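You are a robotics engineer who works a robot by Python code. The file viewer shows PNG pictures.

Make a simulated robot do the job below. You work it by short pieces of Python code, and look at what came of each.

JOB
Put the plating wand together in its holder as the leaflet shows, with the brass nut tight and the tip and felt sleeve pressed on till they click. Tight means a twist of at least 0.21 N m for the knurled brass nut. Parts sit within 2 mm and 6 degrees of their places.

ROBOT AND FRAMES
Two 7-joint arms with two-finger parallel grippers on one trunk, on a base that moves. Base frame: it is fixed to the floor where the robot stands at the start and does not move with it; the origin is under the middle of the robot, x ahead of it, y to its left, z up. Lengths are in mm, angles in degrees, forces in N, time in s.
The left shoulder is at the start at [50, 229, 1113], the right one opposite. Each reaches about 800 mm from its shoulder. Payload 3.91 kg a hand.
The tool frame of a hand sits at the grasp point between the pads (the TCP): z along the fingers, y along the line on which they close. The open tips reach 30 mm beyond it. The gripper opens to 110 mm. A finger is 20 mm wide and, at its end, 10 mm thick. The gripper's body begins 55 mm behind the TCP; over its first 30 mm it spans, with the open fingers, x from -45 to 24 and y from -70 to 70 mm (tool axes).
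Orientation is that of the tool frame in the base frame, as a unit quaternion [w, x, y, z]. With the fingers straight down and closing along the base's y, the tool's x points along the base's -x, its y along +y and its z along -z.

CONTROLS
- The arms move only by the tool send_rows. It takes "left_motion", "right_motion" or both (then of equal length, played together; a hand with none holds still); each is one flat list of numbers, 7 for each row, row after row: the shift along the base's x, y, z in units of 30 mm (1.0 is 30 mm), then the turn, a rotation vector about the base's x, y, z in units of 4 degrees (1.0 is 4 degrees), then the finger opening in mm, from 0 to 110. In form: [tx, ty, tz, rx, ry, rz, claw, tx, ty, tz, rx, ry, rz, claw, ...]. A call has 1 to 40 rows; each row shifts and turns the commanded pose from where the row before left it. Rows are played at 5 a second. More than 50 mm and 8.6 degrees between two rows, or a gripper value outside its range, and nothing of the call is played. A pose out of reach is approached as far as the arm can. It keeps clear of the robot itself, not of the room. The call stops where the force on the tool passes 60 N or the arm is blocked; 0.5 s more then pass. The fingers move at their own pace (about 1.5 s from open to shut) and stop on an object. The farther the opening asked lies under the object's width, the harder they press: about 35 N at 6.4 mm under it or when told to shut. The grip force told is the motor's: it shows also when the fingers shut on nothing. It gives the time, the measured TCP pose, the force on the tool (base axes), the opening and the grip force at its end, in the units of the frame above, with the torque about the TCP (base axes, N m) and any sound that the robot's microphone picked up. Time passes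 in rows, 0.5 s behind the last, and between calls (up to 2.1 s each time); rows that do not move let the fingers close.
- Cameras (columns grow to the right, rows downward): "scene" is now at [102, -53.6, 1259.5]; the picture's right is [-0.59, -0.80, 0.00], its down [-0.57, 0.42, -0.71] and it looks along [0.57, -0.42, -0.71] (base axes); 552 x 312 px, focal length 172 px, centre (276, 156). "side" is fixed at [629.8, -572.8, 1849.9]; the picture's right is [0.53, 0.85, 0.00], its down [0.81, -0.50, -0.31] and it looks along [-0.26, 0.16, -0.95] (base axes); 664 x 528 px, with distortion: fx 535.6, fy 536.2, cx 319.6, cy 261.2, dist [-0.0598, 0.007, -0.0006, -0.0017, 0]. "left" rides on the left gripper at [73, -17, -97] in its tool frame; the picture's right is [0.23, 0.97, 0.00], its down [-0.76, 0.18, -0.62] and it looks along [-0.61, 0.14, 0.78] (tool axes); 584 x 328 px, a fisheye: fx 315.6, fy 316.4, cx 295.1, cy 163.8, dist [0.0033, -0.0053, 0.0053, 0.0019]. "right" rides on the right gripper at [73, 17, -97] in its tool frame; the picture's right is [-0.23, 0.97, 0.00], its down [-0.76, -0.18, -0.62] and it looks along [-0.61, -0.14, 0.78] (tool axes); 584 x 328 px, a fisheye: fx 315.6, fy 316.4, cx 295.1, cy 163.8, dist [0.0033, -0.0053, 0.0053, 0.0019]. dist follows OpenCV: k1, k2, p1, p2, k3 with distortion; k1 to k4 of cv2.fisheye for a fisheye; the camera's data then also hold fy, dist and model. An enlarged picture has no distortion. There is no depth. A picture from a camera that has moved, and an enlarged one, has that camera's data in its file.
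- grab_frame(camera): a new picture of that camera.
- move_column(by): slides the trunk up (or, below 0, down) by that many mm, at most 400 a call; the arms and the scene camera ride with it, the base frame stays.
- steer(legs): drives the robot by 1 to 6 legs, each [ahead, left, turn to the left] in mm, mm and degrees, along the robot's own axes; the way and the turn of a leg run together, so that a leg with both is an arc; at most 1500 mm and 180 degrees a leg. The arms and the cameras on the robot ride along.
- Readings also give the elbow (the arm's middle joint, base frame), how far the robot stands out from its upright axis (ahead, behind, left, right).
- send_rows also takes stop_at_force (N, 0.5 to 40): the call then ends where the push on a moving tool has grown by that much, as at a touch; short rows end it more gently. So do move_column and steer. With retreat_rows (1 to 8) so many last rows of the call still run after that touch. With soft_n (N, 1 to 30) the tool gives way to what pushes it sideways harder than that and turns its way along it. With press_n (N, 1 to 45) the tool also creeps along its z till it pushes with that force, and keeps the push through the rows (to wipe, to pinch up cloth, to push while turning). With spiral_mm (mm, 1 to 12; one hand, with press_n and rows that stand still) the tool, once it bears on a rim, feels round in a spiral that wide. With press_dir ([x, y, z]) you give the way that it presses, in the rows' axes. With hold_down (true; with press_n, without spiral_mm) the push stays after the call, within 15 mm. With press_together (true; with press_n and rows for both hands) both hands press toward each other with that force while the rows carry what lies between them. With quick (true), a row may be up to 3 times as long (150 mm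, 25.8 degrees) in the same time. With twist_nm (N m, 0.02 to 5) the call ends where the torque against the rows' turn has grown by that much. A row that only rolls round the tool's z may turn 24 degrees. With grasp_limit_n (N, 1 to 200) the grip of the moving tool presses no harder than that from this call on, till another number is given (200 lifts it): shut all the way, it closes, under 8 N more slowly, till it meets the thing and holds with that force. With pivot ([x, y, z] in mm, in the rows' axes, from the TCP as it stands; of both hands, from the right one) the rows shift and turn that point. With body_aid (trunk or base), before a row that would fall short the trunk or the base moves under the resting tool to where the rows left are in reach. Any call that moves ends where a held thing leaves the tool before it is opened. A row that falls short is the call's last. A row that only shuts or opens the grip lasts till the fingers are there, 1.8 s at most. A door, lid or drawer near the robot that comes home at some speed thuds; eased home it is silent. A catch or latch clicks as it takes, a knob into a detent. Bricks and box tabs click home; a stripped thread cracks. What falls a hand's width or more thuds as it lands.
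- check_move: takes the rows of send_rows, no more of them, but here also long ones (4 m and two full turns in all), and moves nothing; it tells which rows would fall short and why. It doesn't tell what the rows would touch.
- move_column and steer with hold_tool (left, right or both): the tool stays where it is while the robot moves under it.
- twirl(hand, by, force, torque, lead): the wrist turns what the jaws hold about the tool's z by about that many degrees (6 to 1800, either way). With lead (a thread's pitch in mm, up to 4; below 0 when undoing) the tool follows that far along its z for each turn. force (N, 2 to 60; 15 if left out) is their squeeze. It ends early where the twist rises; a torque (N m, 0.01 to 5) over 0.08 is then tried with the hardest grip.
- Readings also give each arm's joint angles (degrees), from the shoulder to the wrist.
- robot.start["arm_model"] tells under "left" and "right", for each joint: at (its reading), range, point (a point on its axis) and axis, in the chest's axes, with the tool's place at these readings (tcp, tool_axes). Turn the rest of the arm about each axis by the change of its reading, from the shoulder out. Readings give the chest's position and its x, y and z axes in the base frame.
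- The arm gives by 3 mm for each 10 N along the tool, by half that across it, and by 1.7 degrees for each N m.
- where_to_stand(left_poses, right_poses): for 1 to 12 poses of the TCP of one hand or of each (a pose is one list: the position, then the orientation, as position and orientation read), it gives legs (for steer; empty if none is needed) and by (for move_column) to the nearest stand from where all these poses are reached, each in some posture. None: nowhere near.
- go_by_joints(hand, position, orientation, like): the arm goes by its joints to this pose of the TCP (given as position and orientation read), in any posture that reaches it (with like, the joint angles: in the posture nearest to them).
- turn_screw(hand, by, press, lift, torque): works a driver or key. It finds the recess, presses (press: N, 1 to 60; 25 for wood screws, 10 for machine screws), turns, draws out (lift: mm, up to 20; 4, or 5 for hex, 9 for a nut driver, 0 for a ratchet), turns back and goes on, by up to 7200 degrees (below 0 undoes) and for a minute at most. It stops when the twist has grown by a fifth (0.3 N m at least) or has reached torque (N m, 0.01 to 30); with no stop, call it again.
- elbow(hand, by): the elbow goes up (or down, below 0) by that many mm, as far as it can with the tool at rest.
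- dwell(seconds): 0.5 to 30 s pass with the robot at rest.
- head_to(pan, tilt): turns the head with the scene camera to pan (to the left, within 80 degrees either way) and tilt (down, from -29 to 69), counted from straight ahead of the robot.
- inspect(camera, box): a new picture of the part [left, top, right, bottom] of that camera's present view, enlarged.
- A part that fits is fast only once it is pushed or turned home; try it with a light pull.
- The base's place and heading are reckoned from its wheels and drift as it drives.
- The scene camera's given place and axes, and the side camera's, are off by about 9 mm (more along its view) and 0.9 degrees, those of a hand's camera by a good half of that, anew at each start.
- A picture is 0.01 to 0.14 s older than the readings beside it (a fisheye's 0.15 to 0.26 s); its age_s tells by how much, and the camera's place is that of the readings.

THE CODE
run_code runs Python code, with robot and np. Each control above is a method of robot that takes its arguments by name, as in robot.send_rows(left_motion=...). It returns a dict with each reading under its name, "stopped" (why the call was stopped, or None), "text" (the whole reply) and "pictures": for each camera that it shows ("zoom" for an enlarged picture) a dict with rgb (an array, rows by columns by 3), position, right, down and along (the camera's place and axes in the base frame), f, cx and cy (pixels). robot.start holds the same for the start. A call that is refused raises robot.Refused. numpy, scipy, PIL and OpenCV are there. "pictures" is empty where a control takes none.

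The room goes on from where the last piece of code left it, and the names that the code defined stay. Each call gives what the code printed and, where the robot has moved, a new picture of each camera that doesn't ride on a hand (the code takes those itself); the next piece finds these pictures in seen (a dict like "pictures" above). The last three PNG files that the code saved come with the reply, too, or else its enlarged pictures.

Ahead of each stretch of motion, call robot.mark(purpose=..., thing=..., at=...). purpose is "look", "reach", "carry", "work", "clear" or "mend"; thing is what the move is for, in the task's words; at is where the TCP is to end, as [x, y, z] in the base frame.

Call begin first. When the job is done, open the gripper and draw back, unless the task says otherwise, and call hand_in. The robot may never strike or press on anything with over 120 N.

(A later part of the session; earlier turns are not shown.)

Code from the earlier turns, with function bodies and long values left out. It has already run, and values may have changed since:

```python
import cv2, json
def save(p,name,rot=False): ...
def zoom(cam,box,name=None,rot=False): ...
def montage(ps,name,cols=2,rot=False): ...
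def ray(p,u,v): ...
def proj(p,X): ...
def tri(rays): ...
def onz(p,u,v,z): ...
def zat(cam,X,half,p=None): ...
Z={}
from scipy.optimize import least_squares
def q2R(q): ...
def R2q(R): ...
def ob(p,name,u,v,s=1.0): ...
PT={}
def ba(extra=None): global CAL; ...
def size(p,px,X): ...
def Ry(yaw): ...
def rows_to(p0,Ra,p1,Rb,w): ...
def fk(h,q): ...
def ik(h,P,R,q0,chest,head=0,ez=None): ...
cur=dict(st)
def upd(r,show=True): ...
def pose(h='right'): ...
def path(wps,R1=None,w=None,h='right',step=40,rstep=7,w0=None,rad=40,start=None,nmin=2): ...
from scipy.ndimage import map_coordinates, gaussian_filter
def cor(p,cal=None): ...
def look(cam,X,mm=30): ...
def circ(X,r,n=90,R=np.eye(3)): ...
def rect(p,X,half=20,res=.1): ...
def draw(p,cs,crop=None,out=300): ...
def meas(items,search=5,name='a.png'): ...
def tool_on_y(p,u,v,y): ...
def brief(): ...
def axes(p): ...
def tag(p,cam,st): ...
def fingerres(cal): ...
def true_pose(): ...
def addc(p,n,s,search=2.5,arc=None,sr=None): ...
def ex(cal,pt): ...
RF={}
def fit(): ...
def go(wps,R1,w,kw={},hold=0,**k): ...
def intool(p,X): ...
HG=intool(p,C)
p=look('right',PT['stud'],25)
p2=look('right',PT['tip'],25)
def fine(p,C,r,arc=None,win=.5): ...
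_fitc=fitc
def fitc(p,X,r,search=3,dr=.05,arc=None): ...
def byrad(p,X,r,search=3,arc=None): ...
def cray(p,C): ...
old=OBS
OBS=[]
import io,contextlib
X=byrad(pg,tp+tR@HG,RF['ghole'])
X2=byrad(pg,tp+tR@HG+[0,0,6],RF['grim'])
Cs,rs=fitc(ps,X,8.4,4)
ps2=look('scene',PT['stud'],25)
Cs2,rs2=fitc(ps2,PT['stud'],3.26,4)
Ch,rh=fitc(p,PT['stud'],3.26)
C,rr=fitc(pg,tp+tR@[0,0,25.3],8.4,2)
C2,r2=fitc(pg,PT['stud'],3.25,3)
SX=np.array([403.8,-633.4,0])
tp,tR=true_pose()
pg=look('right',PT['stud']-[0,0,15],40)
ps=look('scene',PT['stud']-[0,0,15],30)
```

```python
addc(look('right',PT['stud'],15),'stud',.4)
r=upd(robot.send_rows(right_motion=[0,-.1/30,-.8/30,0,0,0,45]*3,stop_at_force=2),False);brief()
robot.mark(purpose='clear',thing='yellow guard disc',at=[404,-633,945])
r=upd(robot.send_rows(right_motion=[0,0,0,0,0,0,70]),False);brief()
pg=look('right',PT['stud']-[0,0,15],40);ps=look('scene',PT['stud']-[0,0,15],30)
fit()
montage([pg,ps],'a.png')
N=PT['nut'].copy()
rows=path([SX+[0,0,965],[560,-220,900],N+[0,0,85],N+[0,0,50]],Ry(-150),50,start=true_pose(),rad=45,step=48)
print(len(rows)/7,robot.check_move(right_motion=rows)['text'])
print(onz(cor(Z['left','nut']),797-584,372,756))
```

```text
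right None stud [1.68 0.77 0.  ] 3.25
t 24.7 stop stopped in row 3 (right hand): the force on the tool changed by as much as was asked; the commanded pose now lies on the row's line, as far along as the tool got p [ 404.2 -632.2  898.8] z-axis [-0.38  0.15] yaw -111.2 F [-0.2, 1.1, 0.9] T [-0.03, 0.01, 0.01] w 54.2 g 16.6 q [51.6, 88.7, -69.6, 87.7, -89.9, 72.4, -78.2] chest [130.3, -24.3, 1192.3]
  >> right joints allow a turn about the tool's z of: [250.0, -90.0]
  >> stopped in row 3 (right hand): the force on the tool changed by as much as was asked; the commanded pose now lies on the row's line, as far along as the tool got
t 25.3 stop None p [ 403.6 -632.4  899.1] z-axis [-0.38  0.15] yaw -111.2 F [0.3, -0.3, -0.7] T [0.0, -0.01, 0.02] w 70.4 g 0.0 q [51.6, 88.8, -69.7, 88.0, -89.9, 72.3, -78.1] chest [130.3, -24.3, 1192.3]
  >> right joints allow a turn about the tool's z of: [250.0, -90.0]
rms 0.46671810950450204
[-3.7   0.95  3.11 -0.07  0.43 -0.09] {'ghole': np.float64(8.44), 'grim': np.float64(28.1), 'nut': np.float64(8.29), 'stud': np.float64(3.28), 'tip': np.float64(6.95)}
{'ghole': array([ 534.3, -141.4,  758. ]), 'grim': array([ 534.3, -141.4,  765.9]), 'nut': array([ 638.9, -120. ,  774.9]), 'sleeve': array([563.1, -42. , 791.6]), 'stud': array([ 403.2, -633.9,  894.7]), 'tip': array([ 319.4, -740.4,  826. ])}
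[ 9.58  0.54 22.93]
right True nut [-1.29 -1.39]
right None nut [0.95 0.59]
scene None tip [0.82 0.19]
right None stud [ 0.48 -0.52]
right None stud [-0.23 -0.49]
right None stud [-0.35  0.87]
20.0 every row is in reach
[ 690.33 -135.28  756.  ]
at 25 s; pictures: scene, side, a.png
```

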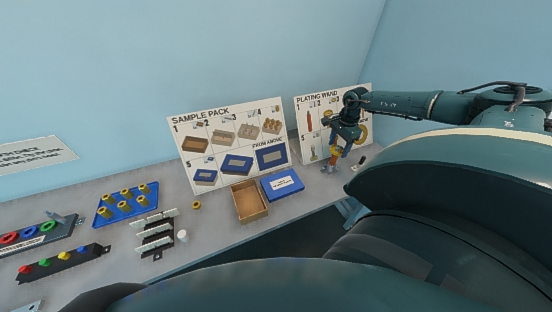

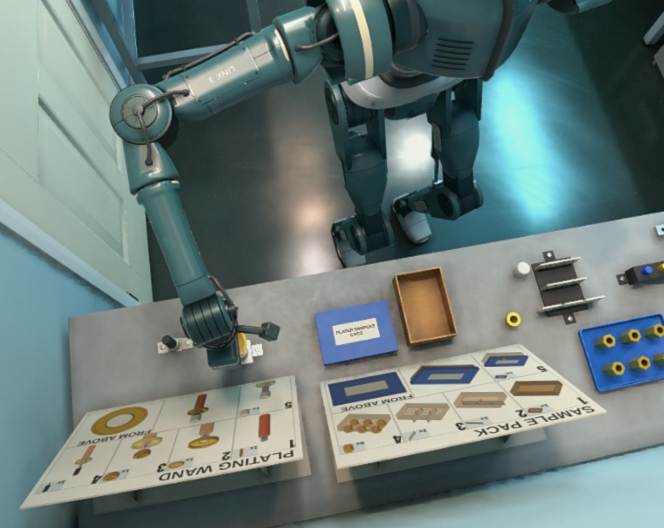

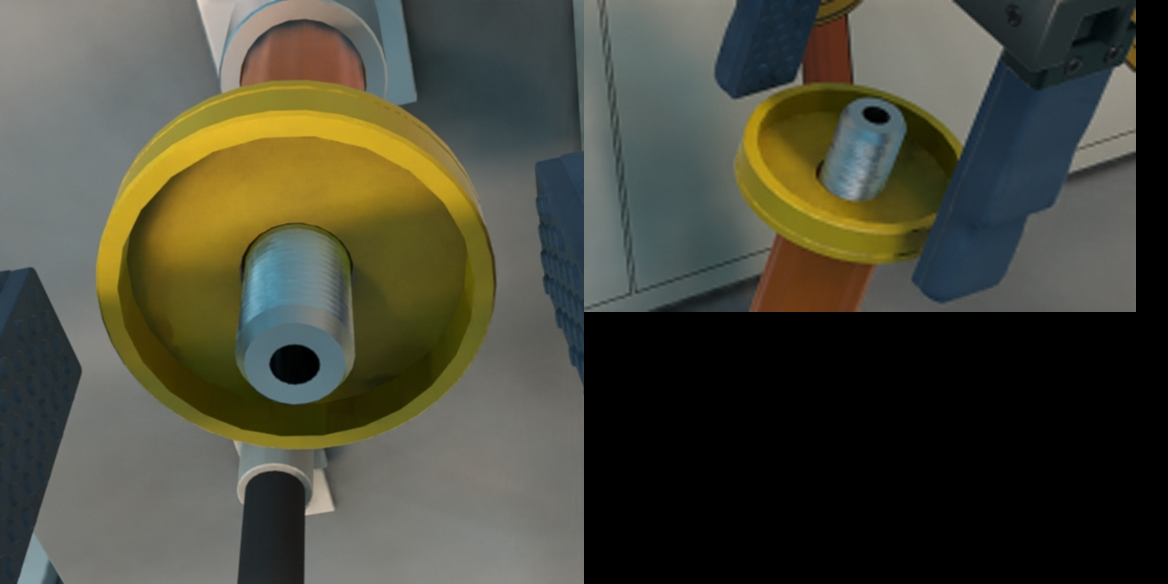

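```python
print('before',Cs2)
ps3=look('scene',PT['stud'],25);print('now',fitc(ps3,PT['stud'],3.26,4),fitc(ps2,PT['stud'],3.26,4))
H=np.array([403,-634,790.])
montage([look('right',H,25),look('scene',H,25),zoom('side',[245,405,295,450]),zoom('side',[180,388,225,425])],'a.png')
```

```text
before [ 403.42 -632.96  894.62]
now (array([ 403.54, -633.74,  894.72]), np.float64(3.194587025487694)) (array([ 403.57, -633.81,  894.72]), np.float64(3.2163614614451537))
at 25 s; pictures: a.png
```

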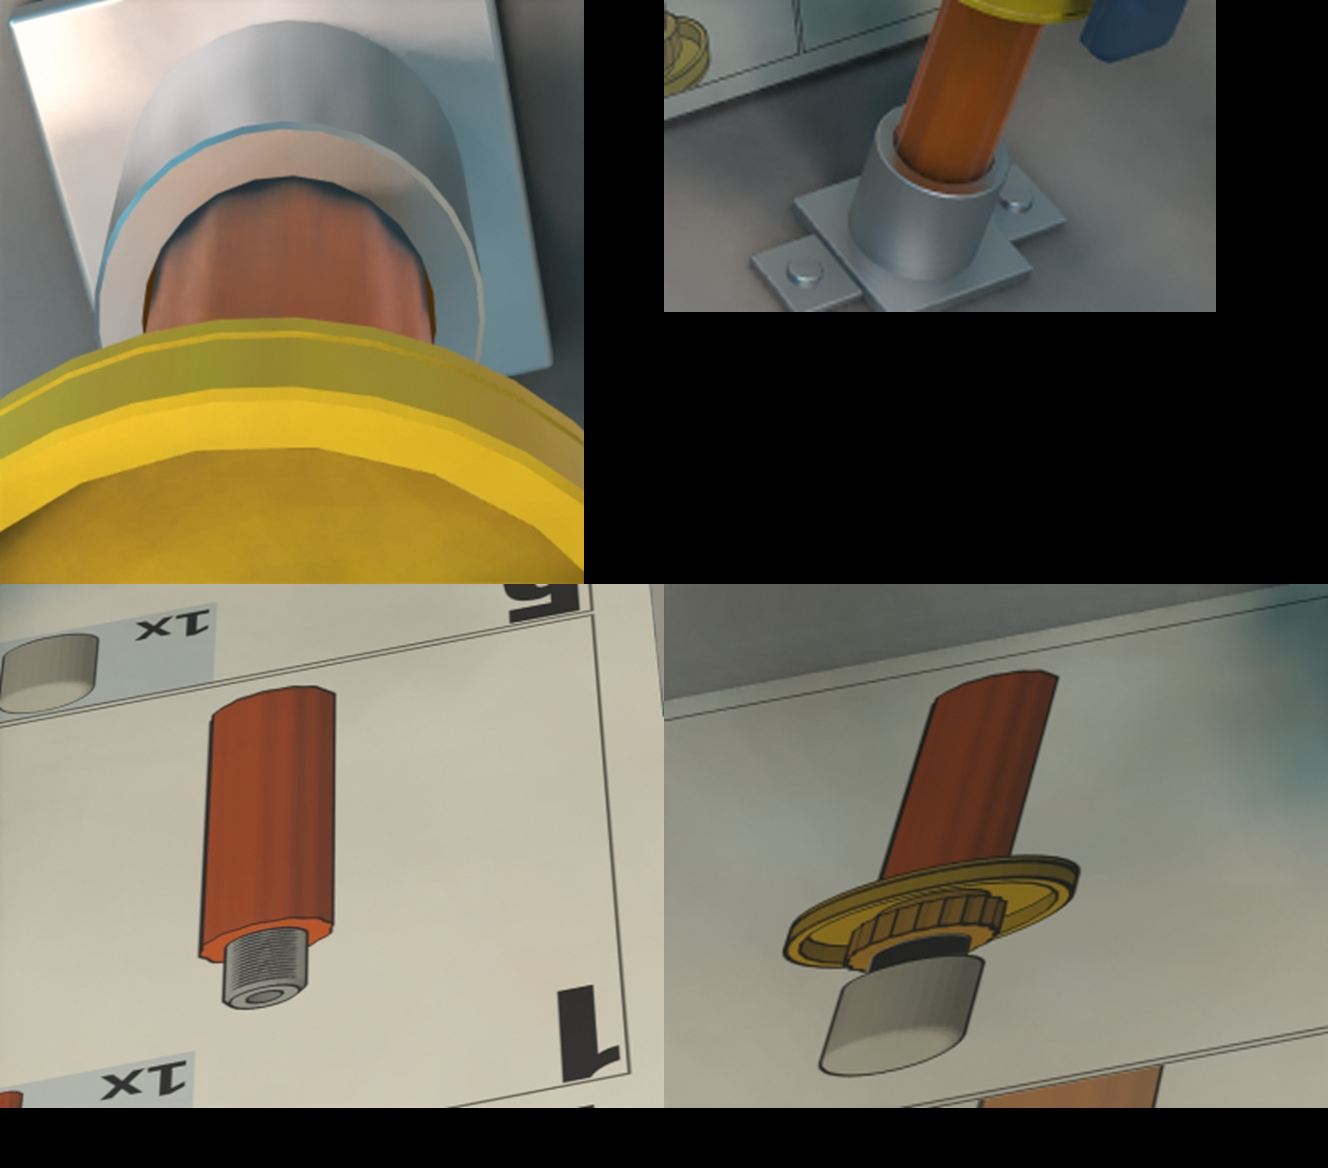

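```python
robot.mark(purpose='reach',thing='knurled brass nut',at=[639,-120,789])
r=go([SX+[0,0,968],SX+[50,150,955],N+[-15,-25,90],N+[0,0,48]],Ry(-111),70,rad=45,step=48,hold=2)
p=look('right',PT['nut'],28);im=addc(p,'nut',.4,5)
print(byrad(p,PT['nut'],RF['nut']))
fit()
montage([p,look('scene',PT['nut'],25)],'a.png')
```

```text
t 29.7 stop None p [ 640.  -120.7  823.2] z-axis [0.35 0.1 ] yaw -111.2 F [0.2, 0.3, 0.5] T [-0.01, -0.02, 0.04] w 70.4 g 0.0 q [61.9, 7.8, -77.3, 63.1, -118.6, 84.3, -23.5] chest [130.3, -24.4, 1192.6]
  >> right joints allow a turn about the tool's z of: [210.0, -150.0]
  cam-pose [ 638.27 -119.3   823.03] [0.27 0.16]
right None nut [-0.3   0.66  0.  ] 8.35
[ 638.89 -118.94  775.94]
rms 0.4683402055052639
[-3.55  0.89  3.21 -0.07  0.41 -0.14] {'ghole': np.float64(8.44), 'grim': np.float64(28.11), 'nut': np.float64(8.32), 'stud': np.float64(3.28), 'tip': np.float64(6.95)}
{'ghole': array([ 534.3, -141.3,  757.9]), 'grim': array([ 534.4, -141.3,  765.8]), 'nut': array([ 638.7, -119.5,  774.8]), 'sleeve': array([563. , -41.7, 791.4]), 'stud': array([ 403.4, -633.7,  894.9]), 'tip': array([ 319.8, -740.2,  826.2])}
[ 9.6   0.6  23.15]
right True nut [-1.22 -1.46]
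right None ghole [0.31 0.61]
right None nut [1.16 0.37]
scene None tip [0.81 0.16]
right None stud [ 0.45 -0.49]
right None stud [-0.21 -0.53]
right None stud [-0.33  0.88]
at 30 s; pictures: scene, side, a.png
```

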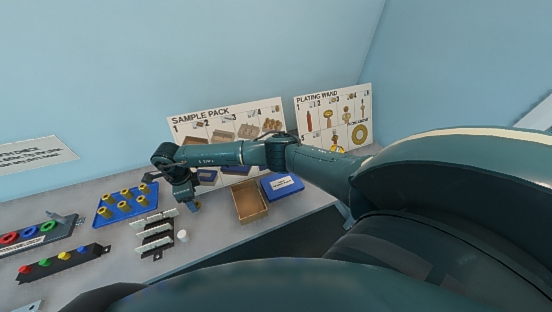

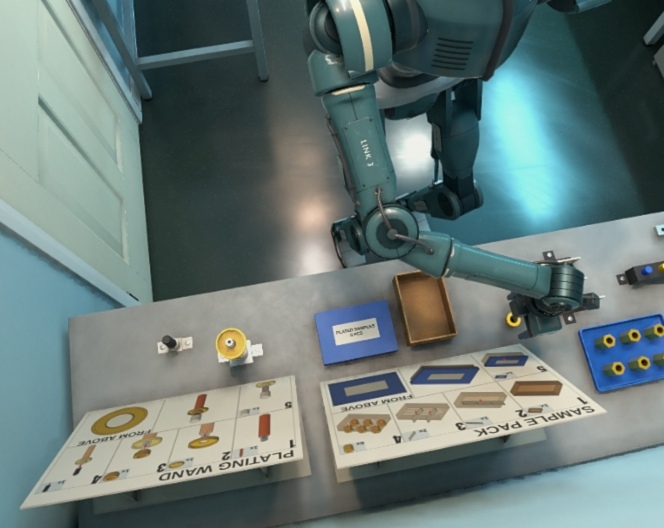

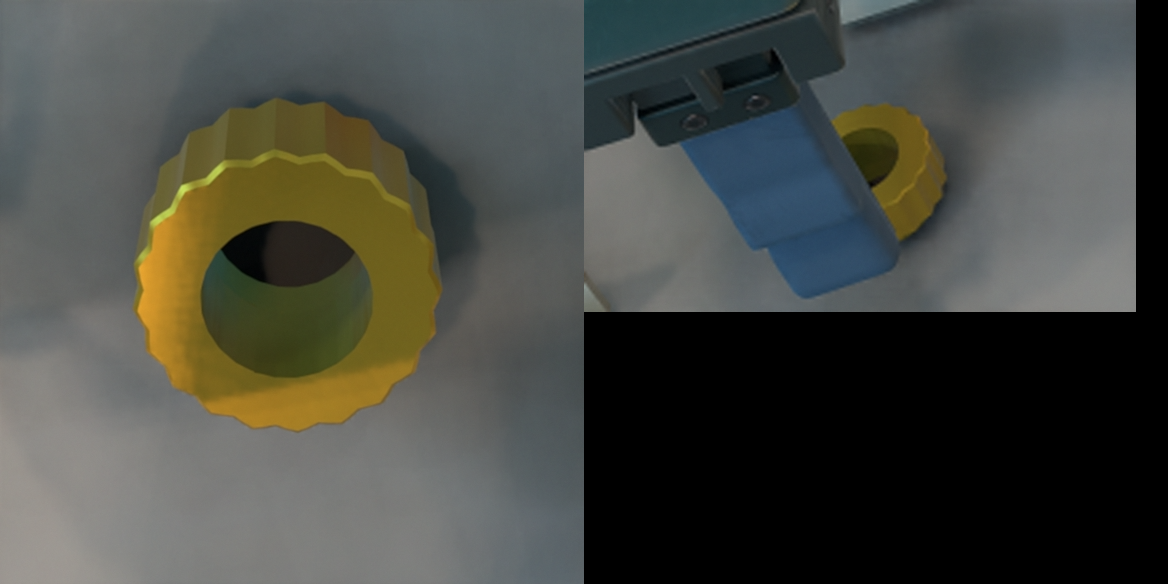

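```python
q=cor(p);o,d=ray(q,287,287);zs=np.arange(750,775,.1);dd=[np.linalg.norm((o+d*(z-o[2])/d[2]-PT['nut'])[:2]) for z in zs];print('bore bottom',zs[np.argmin(np.abs(np.array(dd)-8.32))])
NX=np.array([638.8,-119.2,0])
r=go([NX+[0,0,808],NX+[0,0,789.5]],Ry(-111),42,step=10,hold=1)
p=look('right',PT['nut'],28);addc(p,'nut',.4,3);X=byrad(p,PT['nut'],RF['nut']);print(X,intool(p,X),intool(p,fitc(p,PT['nut'],8.3)[0]))
save(p,'a.png')
```

```text
bore bottom 754.400000000001
t 31.1 stop None p [ 638.5 -120.4  788.2] z-axis [-0.25 -0.04] yaw -110.8 F [-0.8, 0.1, 0.4] T [0.03, 0.0, -0.02] w 42.5 g 0.0 q [59.8, 5.7, -78.8, 57.4, -119.4, 80.5, -26.2] chest [130.3, -24.4, 1192.6]
  >> right joints allow a turn about the tool's z of: [210.0, -150.0]
  cam-pose [ 639.87 -119.33  790.59] [-0.15 -0.16]
right None nut [1.13 0.12 0.  ] 8.39
[ 640.15 -118.89  775.62] [ 0.56  0.13 14.96] [ 0.02 -0.01 15.83]
at 31 s; pictures: scene, side, a.png
```

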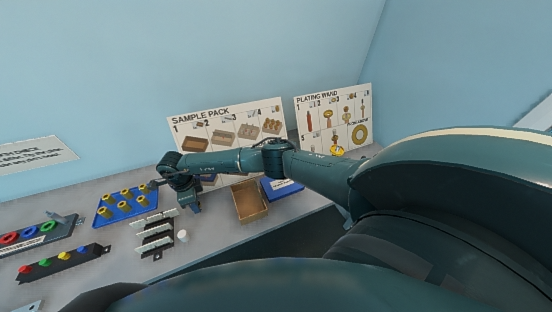

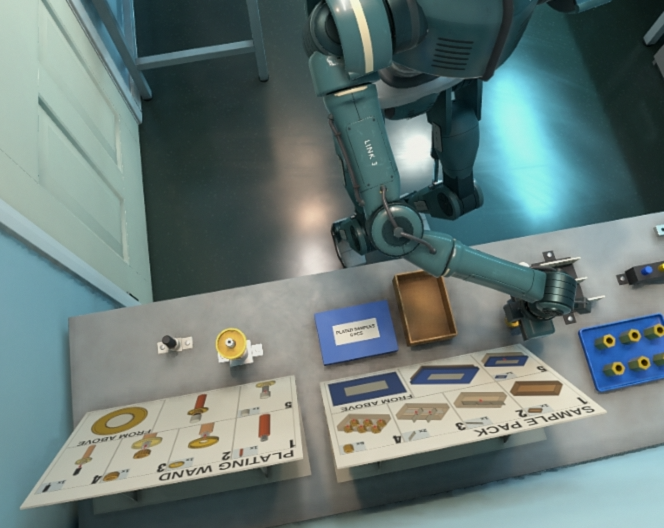

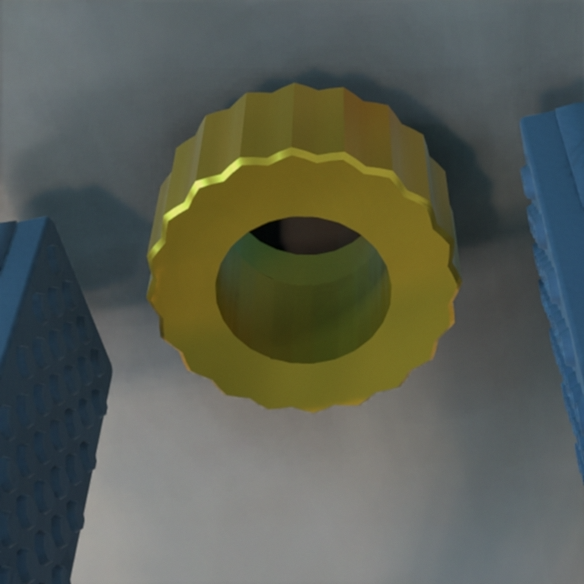

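```python
r=upd(robot.send_rows(right_motion=[0,0,-1/30,0,0,0,36, 0,0,0,0,0,0,15, 0,0,0,0,0,0,15],grasp_limit_n=25),False);brief()
assert 25<cur['right_gripper_width']<31
robot.mark(purpose='carry',thing='knurled brass nut onto the stud',at=[404,-633,928])
r=go([NX+[-3,0,890],SX+[50,150,962],SX+[0,0,968],SX+[0,0,938]],Ry(-111),15,rad=55,step=48,hold=2)
tp,tR=true_pose();p=look('right',tp+tR@[0,0,14.5],20);X=byrad(p,tp+tR@[0,0,14.5],RF['nut']);print(X,intool(p,X))
pg=look('right',SX+[0,0,881],38);Xg=byrad(pg,SX+[0,0,881],RF['grim'],arc=np.arange(-20,160,3));print(Xg,intool(pg,Xg))
ps=look('scene',SX+[0,0,900],30)
montage([draw(p,[(X,8.3)]),draw(pg,[(Xg,28.1)]),ps],'a.png',3)
```

```text
t 32.2 stop None p [ 639.  -120.4  789.4] z-axis [-0.25 -0.04] yaw -110.8 F [0.7, 0.3, 0.4] T [-0.02, -0.02, -0.02] w 28.9 g 22.0 q [59.7, 5.6, -78.9, 57.2, -119.5, 80.3, -26.3] chest [130.3, -24.4, 1192.6]
  >> right joints allow a turn about the tool's z of: [210.0, -150.0]
t 36.9 stop None p [ 404.  -635.4  936.3] z-axis [ 0.04 -0.25] yaw -110.8 F [-0.5, -0.4, -0.7] T [0.02, -0.03, 0.01] w 28.9 g 21.9 q [51.0, 90.9, -63.5, 90.0, -89.6, 77.5, -78.4] chest [130.3, -24.4, 1192.4]
  >> right joints allow a turn about the tool's z of: [250.0, -90.0]
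  cam-pose [ 402.39 -633.51  936.22] [ 0.01 -0.2 ]
[ 402.3  -632.84  923.36] [ 0.63 -0.34 12.85]
[ 402.1  -632.86  880.27] [ 0.68 -0.58 55.95]
at 37 s; pictures: scene, side, a.png
```

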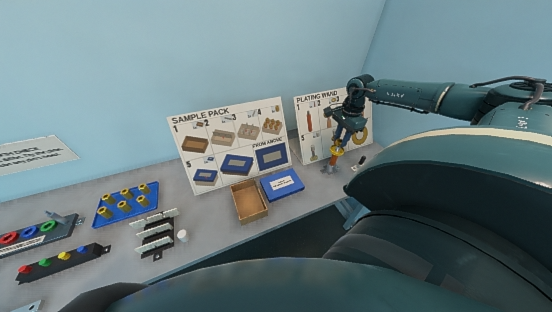

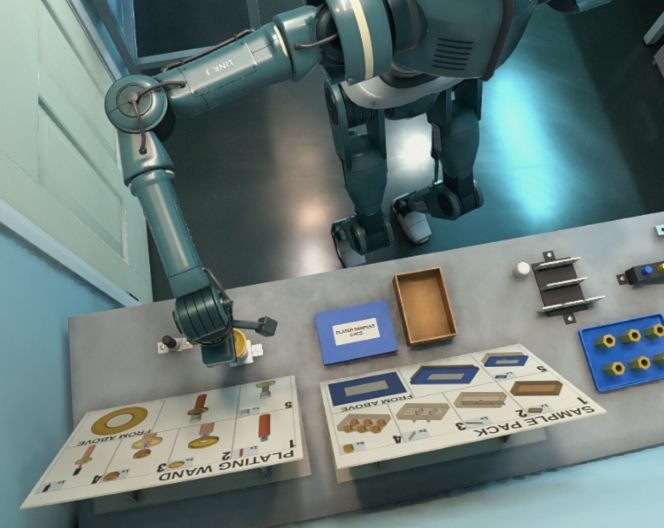

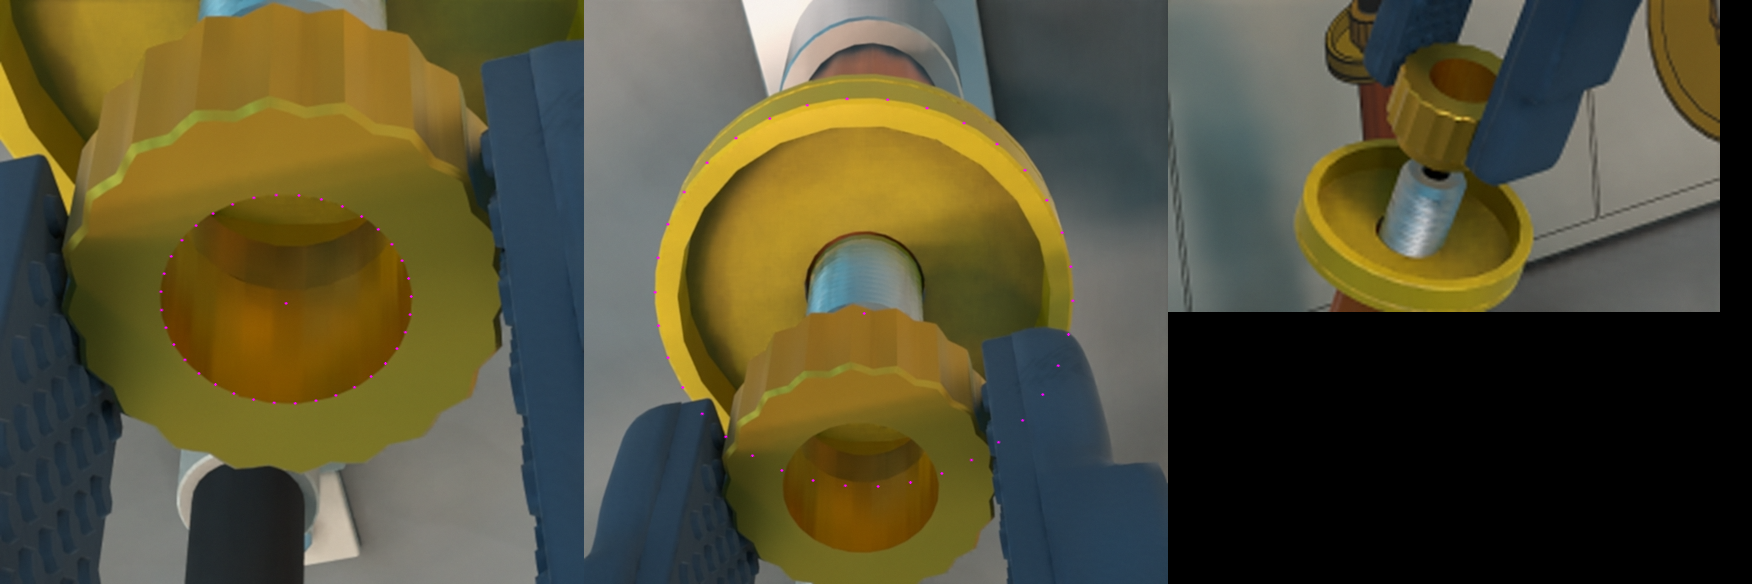

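```python
HB0=look('scene',[403.4,-633.7,820],30);HR0=look('right',[403.4,-633.7,790],22)
r=upd(robot.send_rows(right_motion=[-.1/30,-.2/30,-4/30,0,0,0,15]+[0,0,-2/30,0,0,0,15]*12,stop_at_force=4),False);brief();print(true_pose()[0])
pg=look('right',SX+[0,0,890],38);ps=look('scene',SX+[0,0,895],30)
montage([pg,ps],'a.png')
```

```text
t 40.3 stop stopped in row 13 (right hand): the force on the tool changed by as much as was asked; the commanded pose now lies on the row's line, as far along as the tool got p [ 403.4 -634.   910.9] z-axis [0.12 0.22] yaw -110.8 F [0.7, 0.7, 0.6] T [0.04, 0.02, -0.01] w 28.9 g 22.1 q [48.8, 90.0, -65.1, 88.9, -89.4, 73.4, -78.7] chest [130.3, -24.3, 1192.4]
  >> right joints allow a turn about the tool's z of: [250.0, -90.0]
  >> stopped in row 13 (right hand): the force on the tool changed by as much as was asked; the commanded pose now lies on the row's line, as far along as the tool got
[ 403.11 -633.2   913.43]
at 40 s; pictures: scene, side, a.png
```

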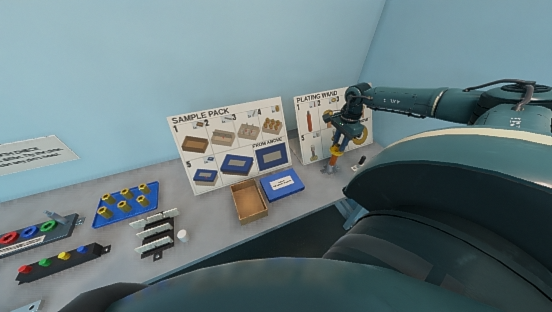

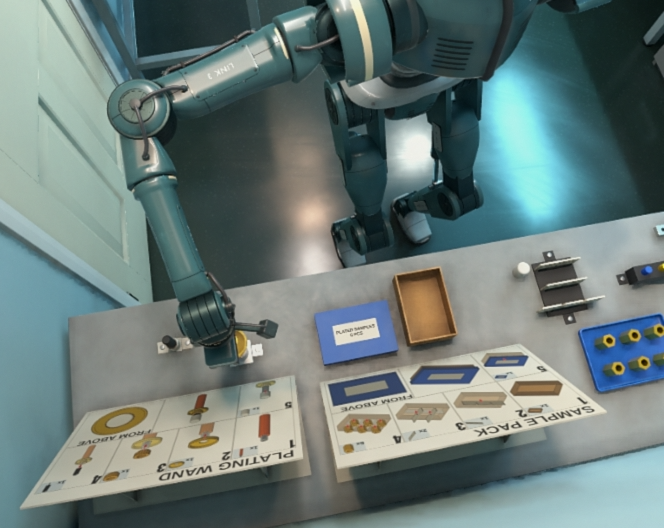

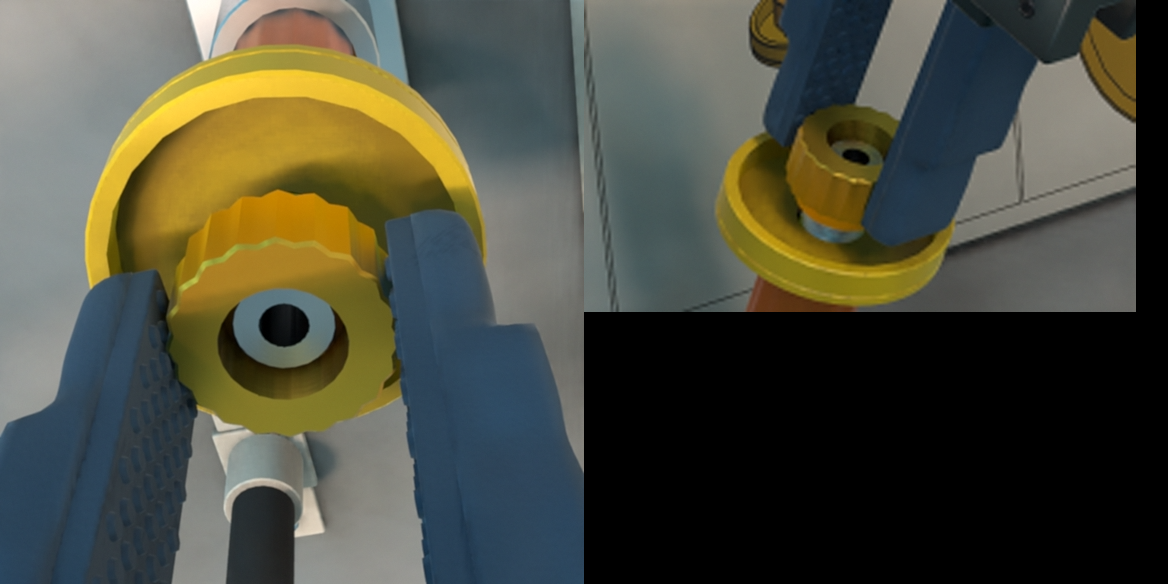

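```python
def nutgap(zn):
    p=look('right',SX+[0,0,zn],20)
    Xs=byrad(p,SX+[0,0,895],6.55,3);Cs,_=fitc(p,SX+[0,0,895],3.27,3)
    Cn,rn=fitc(p,np.array([Cs[0],Cs[1],zn]),8.35,2.5)
    o,d=cray(p,Cn);t=((Cs-o)[:2]@d[:2])/(d[:2]@d[:2]);Xn=o+t*d
    print('stud',Cs,intool(p,Cs),'nut top - stud top',Xn-Cs,'nut in tool',intool(p,o+(Cn-o)*8.35/rn))
    return draw(p,[(Cs,3.27),(Cn,rn)])
i0=nutgap(899.5)
robot.mark(purpose='work',thing='knurled brass nut: screw on',at=[403,-633,907])
r=upd(robot.send_rows(right_motion=[0,0,0,0,0,0,15]*2+[0,0,0,0,0,-2,15]+[0,0,0,0,0,-3.5,15]*15+[0,0,0,0,0,-2,15]+[0,0,0,0,0,0,15],press_n=4,twist_nm=0.2),False);brief();print(true_pose()[0])
i1=nutgap(898.5)
montage([i0,i1,HB0,look('scene',[403.4,-633.7,820],30)],'a.png')
```

```text
stud [ 402.91 -632.78  895.  ] [ 0.25 -0.39 18.43] nut top - stud top [-0.02  0.02  4.94] nut in tool [ 0.82 -0.26 12.66]
t 44.6 stop None p [ 403.  -633.8  912. ] z-axis [-0.04 -0.36] yaw 22.8 F [1.5, -0.7, 5.4] T [-0.07, -0.01, 0.03] w 29.0 g 21.8 q [42.6, 89.8, -59.1, 89.1, -90.2, 73.5, 148.2] chest [130.6, -22.8, 1193.2]
  >> right joints allow a turn about the tool's z of: [20.0, -320.0]
[ 402.55 -632.34  911.45]
stud [ 401.71 -632.98  895.  ] [ 0.97 -0.21 16.46] nut top - stud top [-0.    0.01  4.15] nut in tool [ 0.67 -0.29 12.78]
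at 45 s; pictures: scene, side, a.png
```

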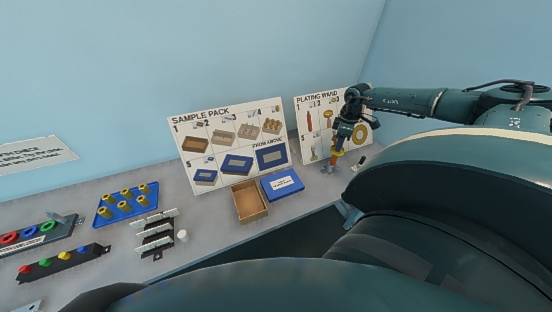

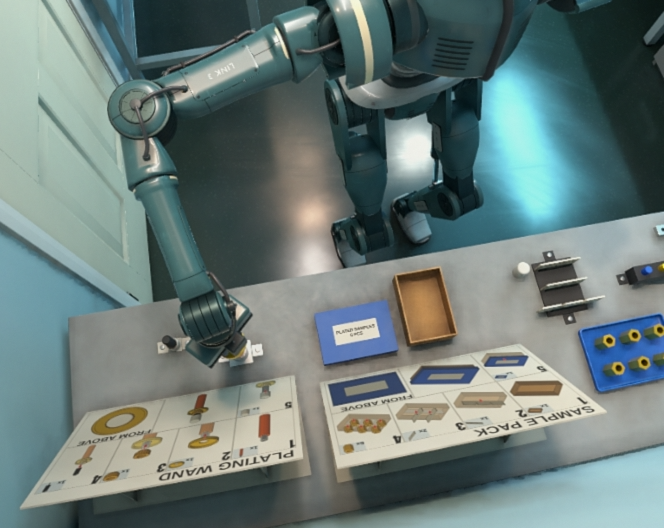

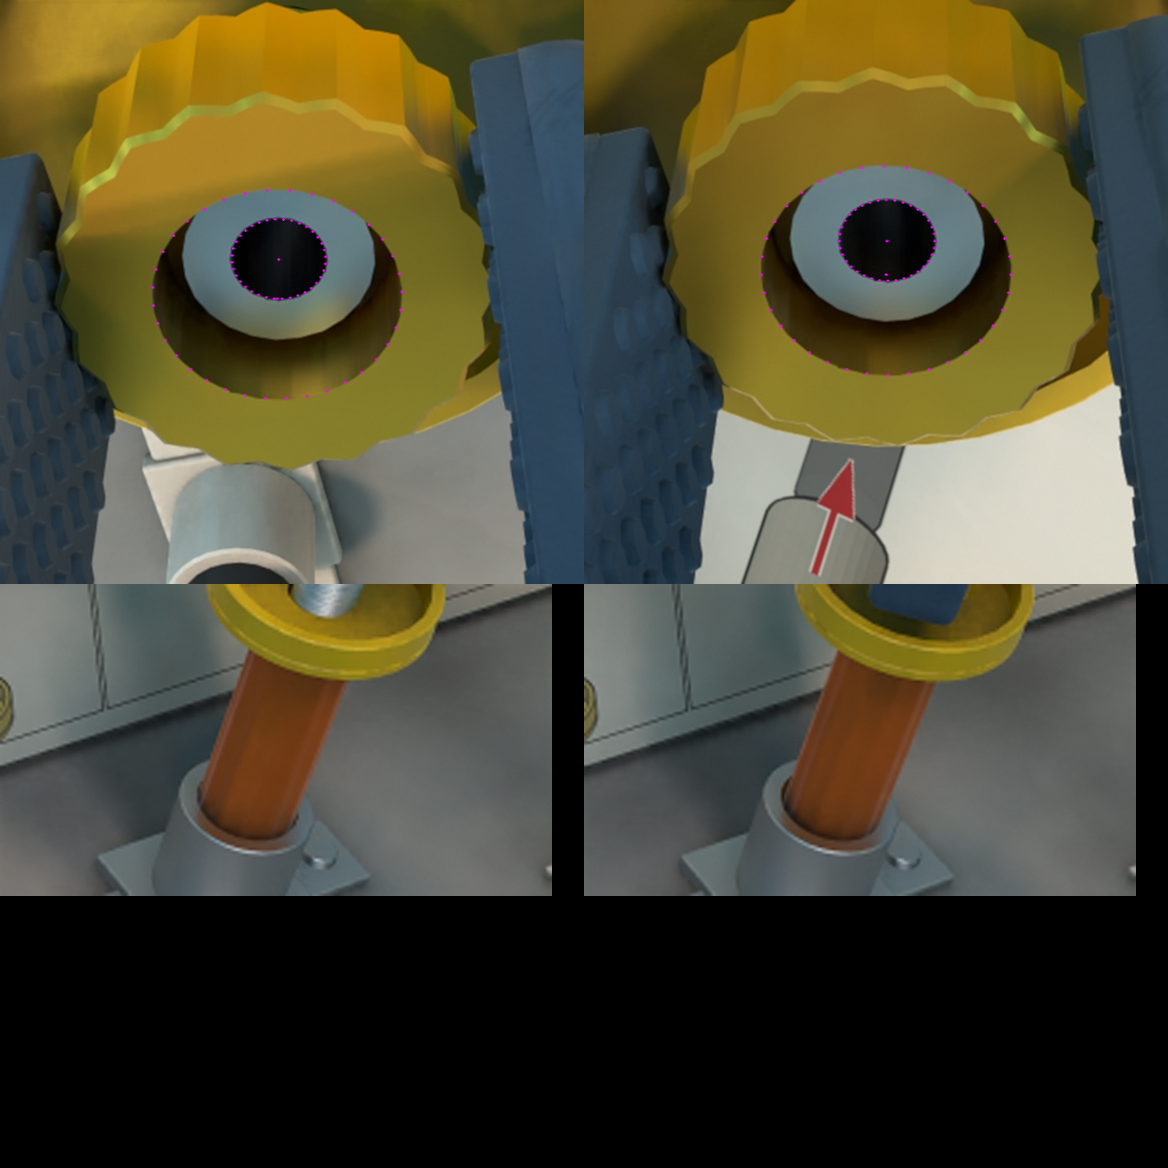

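```python
def stroke(deg=295,dz=0,grip=10,back=None):
    back=back or deg
    def roll(a,w):
        n=int(np.ceil(abs(a)/23))+1;k=np.r_[.5,np.ones(n-2),.5];k=k/k.sum()*a/4
        return [float(x) for v in k for x in(0,0,0,0,0,v,w)]
    upd(robot.send_rows(right_motion=([0,0,dz/30,0,0,0,38] if dz else [])+[0,0,0,0,0,0,38]+roll(back,38)+[0,0,0,0,0,0,15],grasp_limit_n=grip),False);brief()
    assert cur['stopped'] is None
    upd(robot.send_rows(right_motion=roll(-deg,15),press_n=2,twist_nm=0.13),False);brief()
stroke(dz=1.5)
i1=nutgap(898)
montage([i1,look('scene',[403.4,-633.7,880],35)],'a.png')
```

```text
t 49.1 stop None p [ 402.7 -633.9  912. ] z-axis [ 0.11 -0.04] yaw -41.9 F [-0.2, 0.4, 0.2] T [-0.05, 0.04, 0.02] w 29.3 g 8.3 q [36.2, 89.9, -52.7, 89.0, -89.7, 73.6, -147.4] chest [130.7, -23.2, 1193.1]
  >> right joints allow a turn about the tool's z of: [320.0, -20.0]
t 52.7 stop None p [ 402.4 -633.6  910.7] z-axis [-0.2  -0.16] yaw 22.8 F [-0.3, -1.4, 2.2] T [0.03, 0.0, 0.02] w 29.3 g 7.8 q [31.2, 89.6, -47.6, 89.0, -90.2, 73.7, 148.2] chest [130.6, -23.1, 1193.1]
  >> right joints allow a turn about the tool's z of: [20.0, -320.0]
stud [ 405.74 -631.25  895.  ] [-2.18 -0.3  15.92] nut top - stud top [-0.    0.01  3.42] nut in tool [-2.94 -0.49 13.63]
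at 53 s; pictures: scene, side, a.png
```

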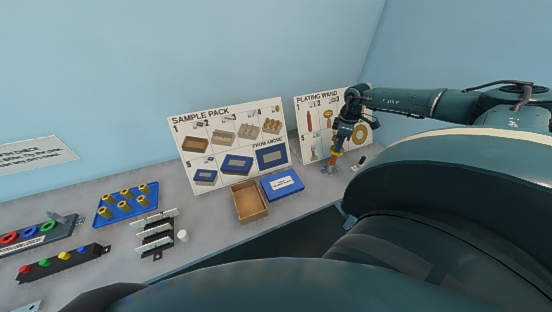

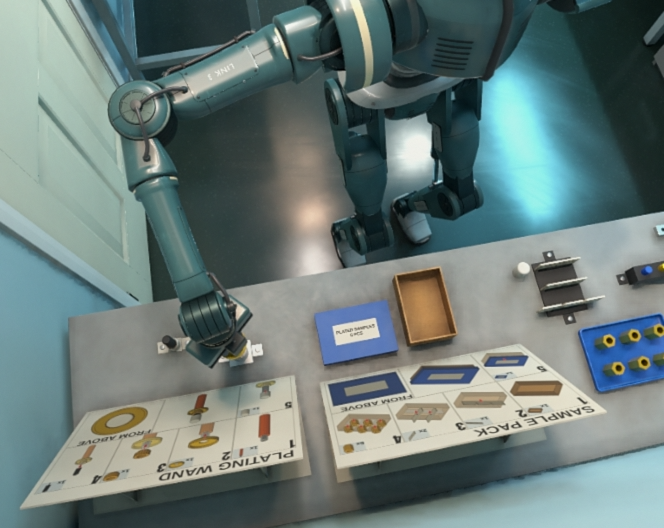

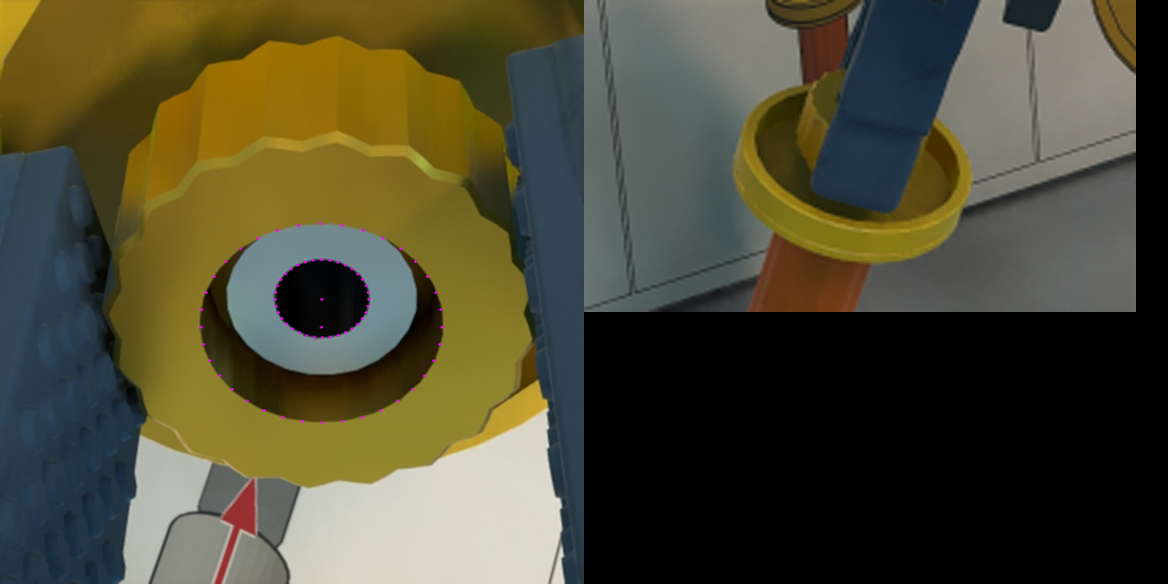

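```python
upd(robot.dwell(seconds=0.5),False);brief();print(true_pose()[0])
i1=nutgap(898)
HB1=look('scene',[403.4,-633.7,820],30)
pg=look('right',SX+[0,0,860],45)
montage([i1,pg,HB0,HB1],'a.png')
```

```text
t 53.2 stop None p [ 402.4 -633.5  910.7] z-axis [-0.2  -0.16] yaw 23.0 F [-0.5, -0.6, 1.9] T [-0.04, 0.0, -0.01] w 29.3 g 7.6 q [31.2, 89.6, -47.6, 89.0, -90.2, 73.7, 148.1] chest [130.6, -23.0, 1193.1]
[ 403.63 -631.8   910.92]
stud [ 405.72 -631.26  895.  ] [-2.18 -0.3  15.92] nut top - stud top [-0.    0.01  3.42] nut in tool [-2.94 -0.49 13.64]
at 53 s; pictures: scene, side, a.png
```

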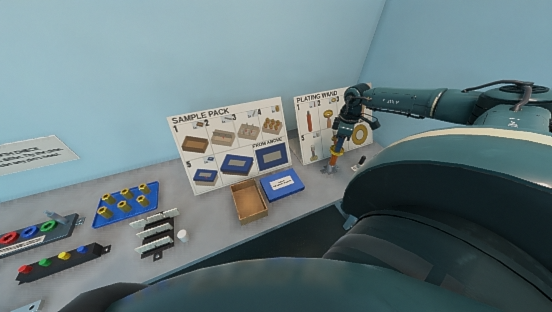

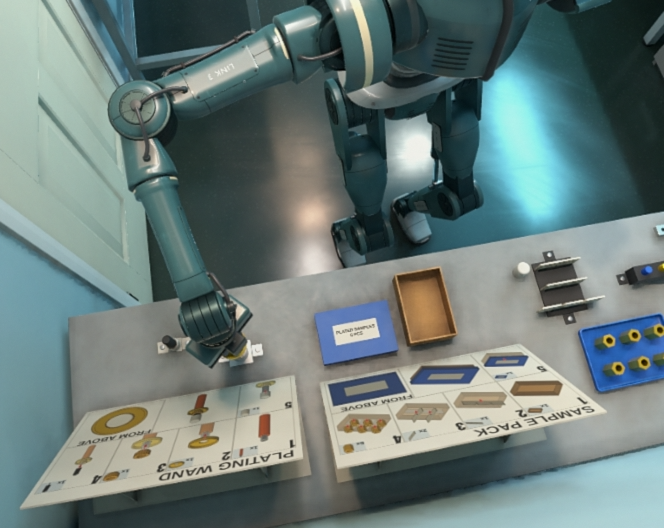

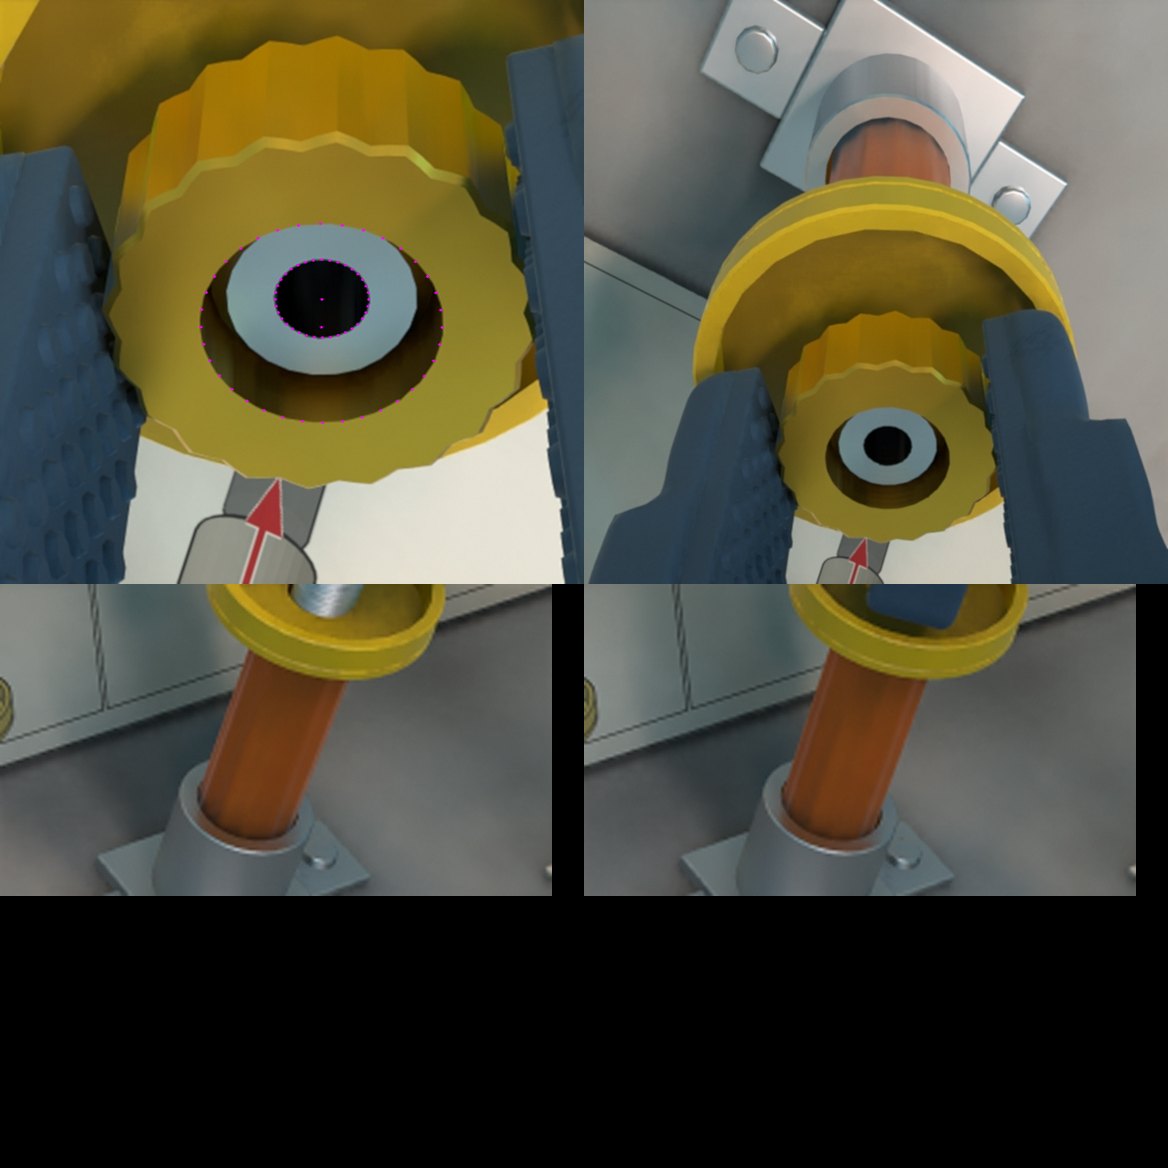

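```python
def enh(p):
    a=p['rgb'][90:270,180:360].astype(np.float32);a=cv2.resize(a,None,fx=3,fy=3,interpolation=cv2.INTER_CUBIC);a=gaussian_filter(a,(2,2,0))
    g=a[...,0];return np.clip((g-80)*4.5,0,255).astype(np.uint8)[...,None].repeat(3,2)
montage([enh(HB0),enh(HB1),look('right',[403.4,-633.7,790],22),HR0],'a.png')
```

```text
at 53 s; pictures: a.png
```

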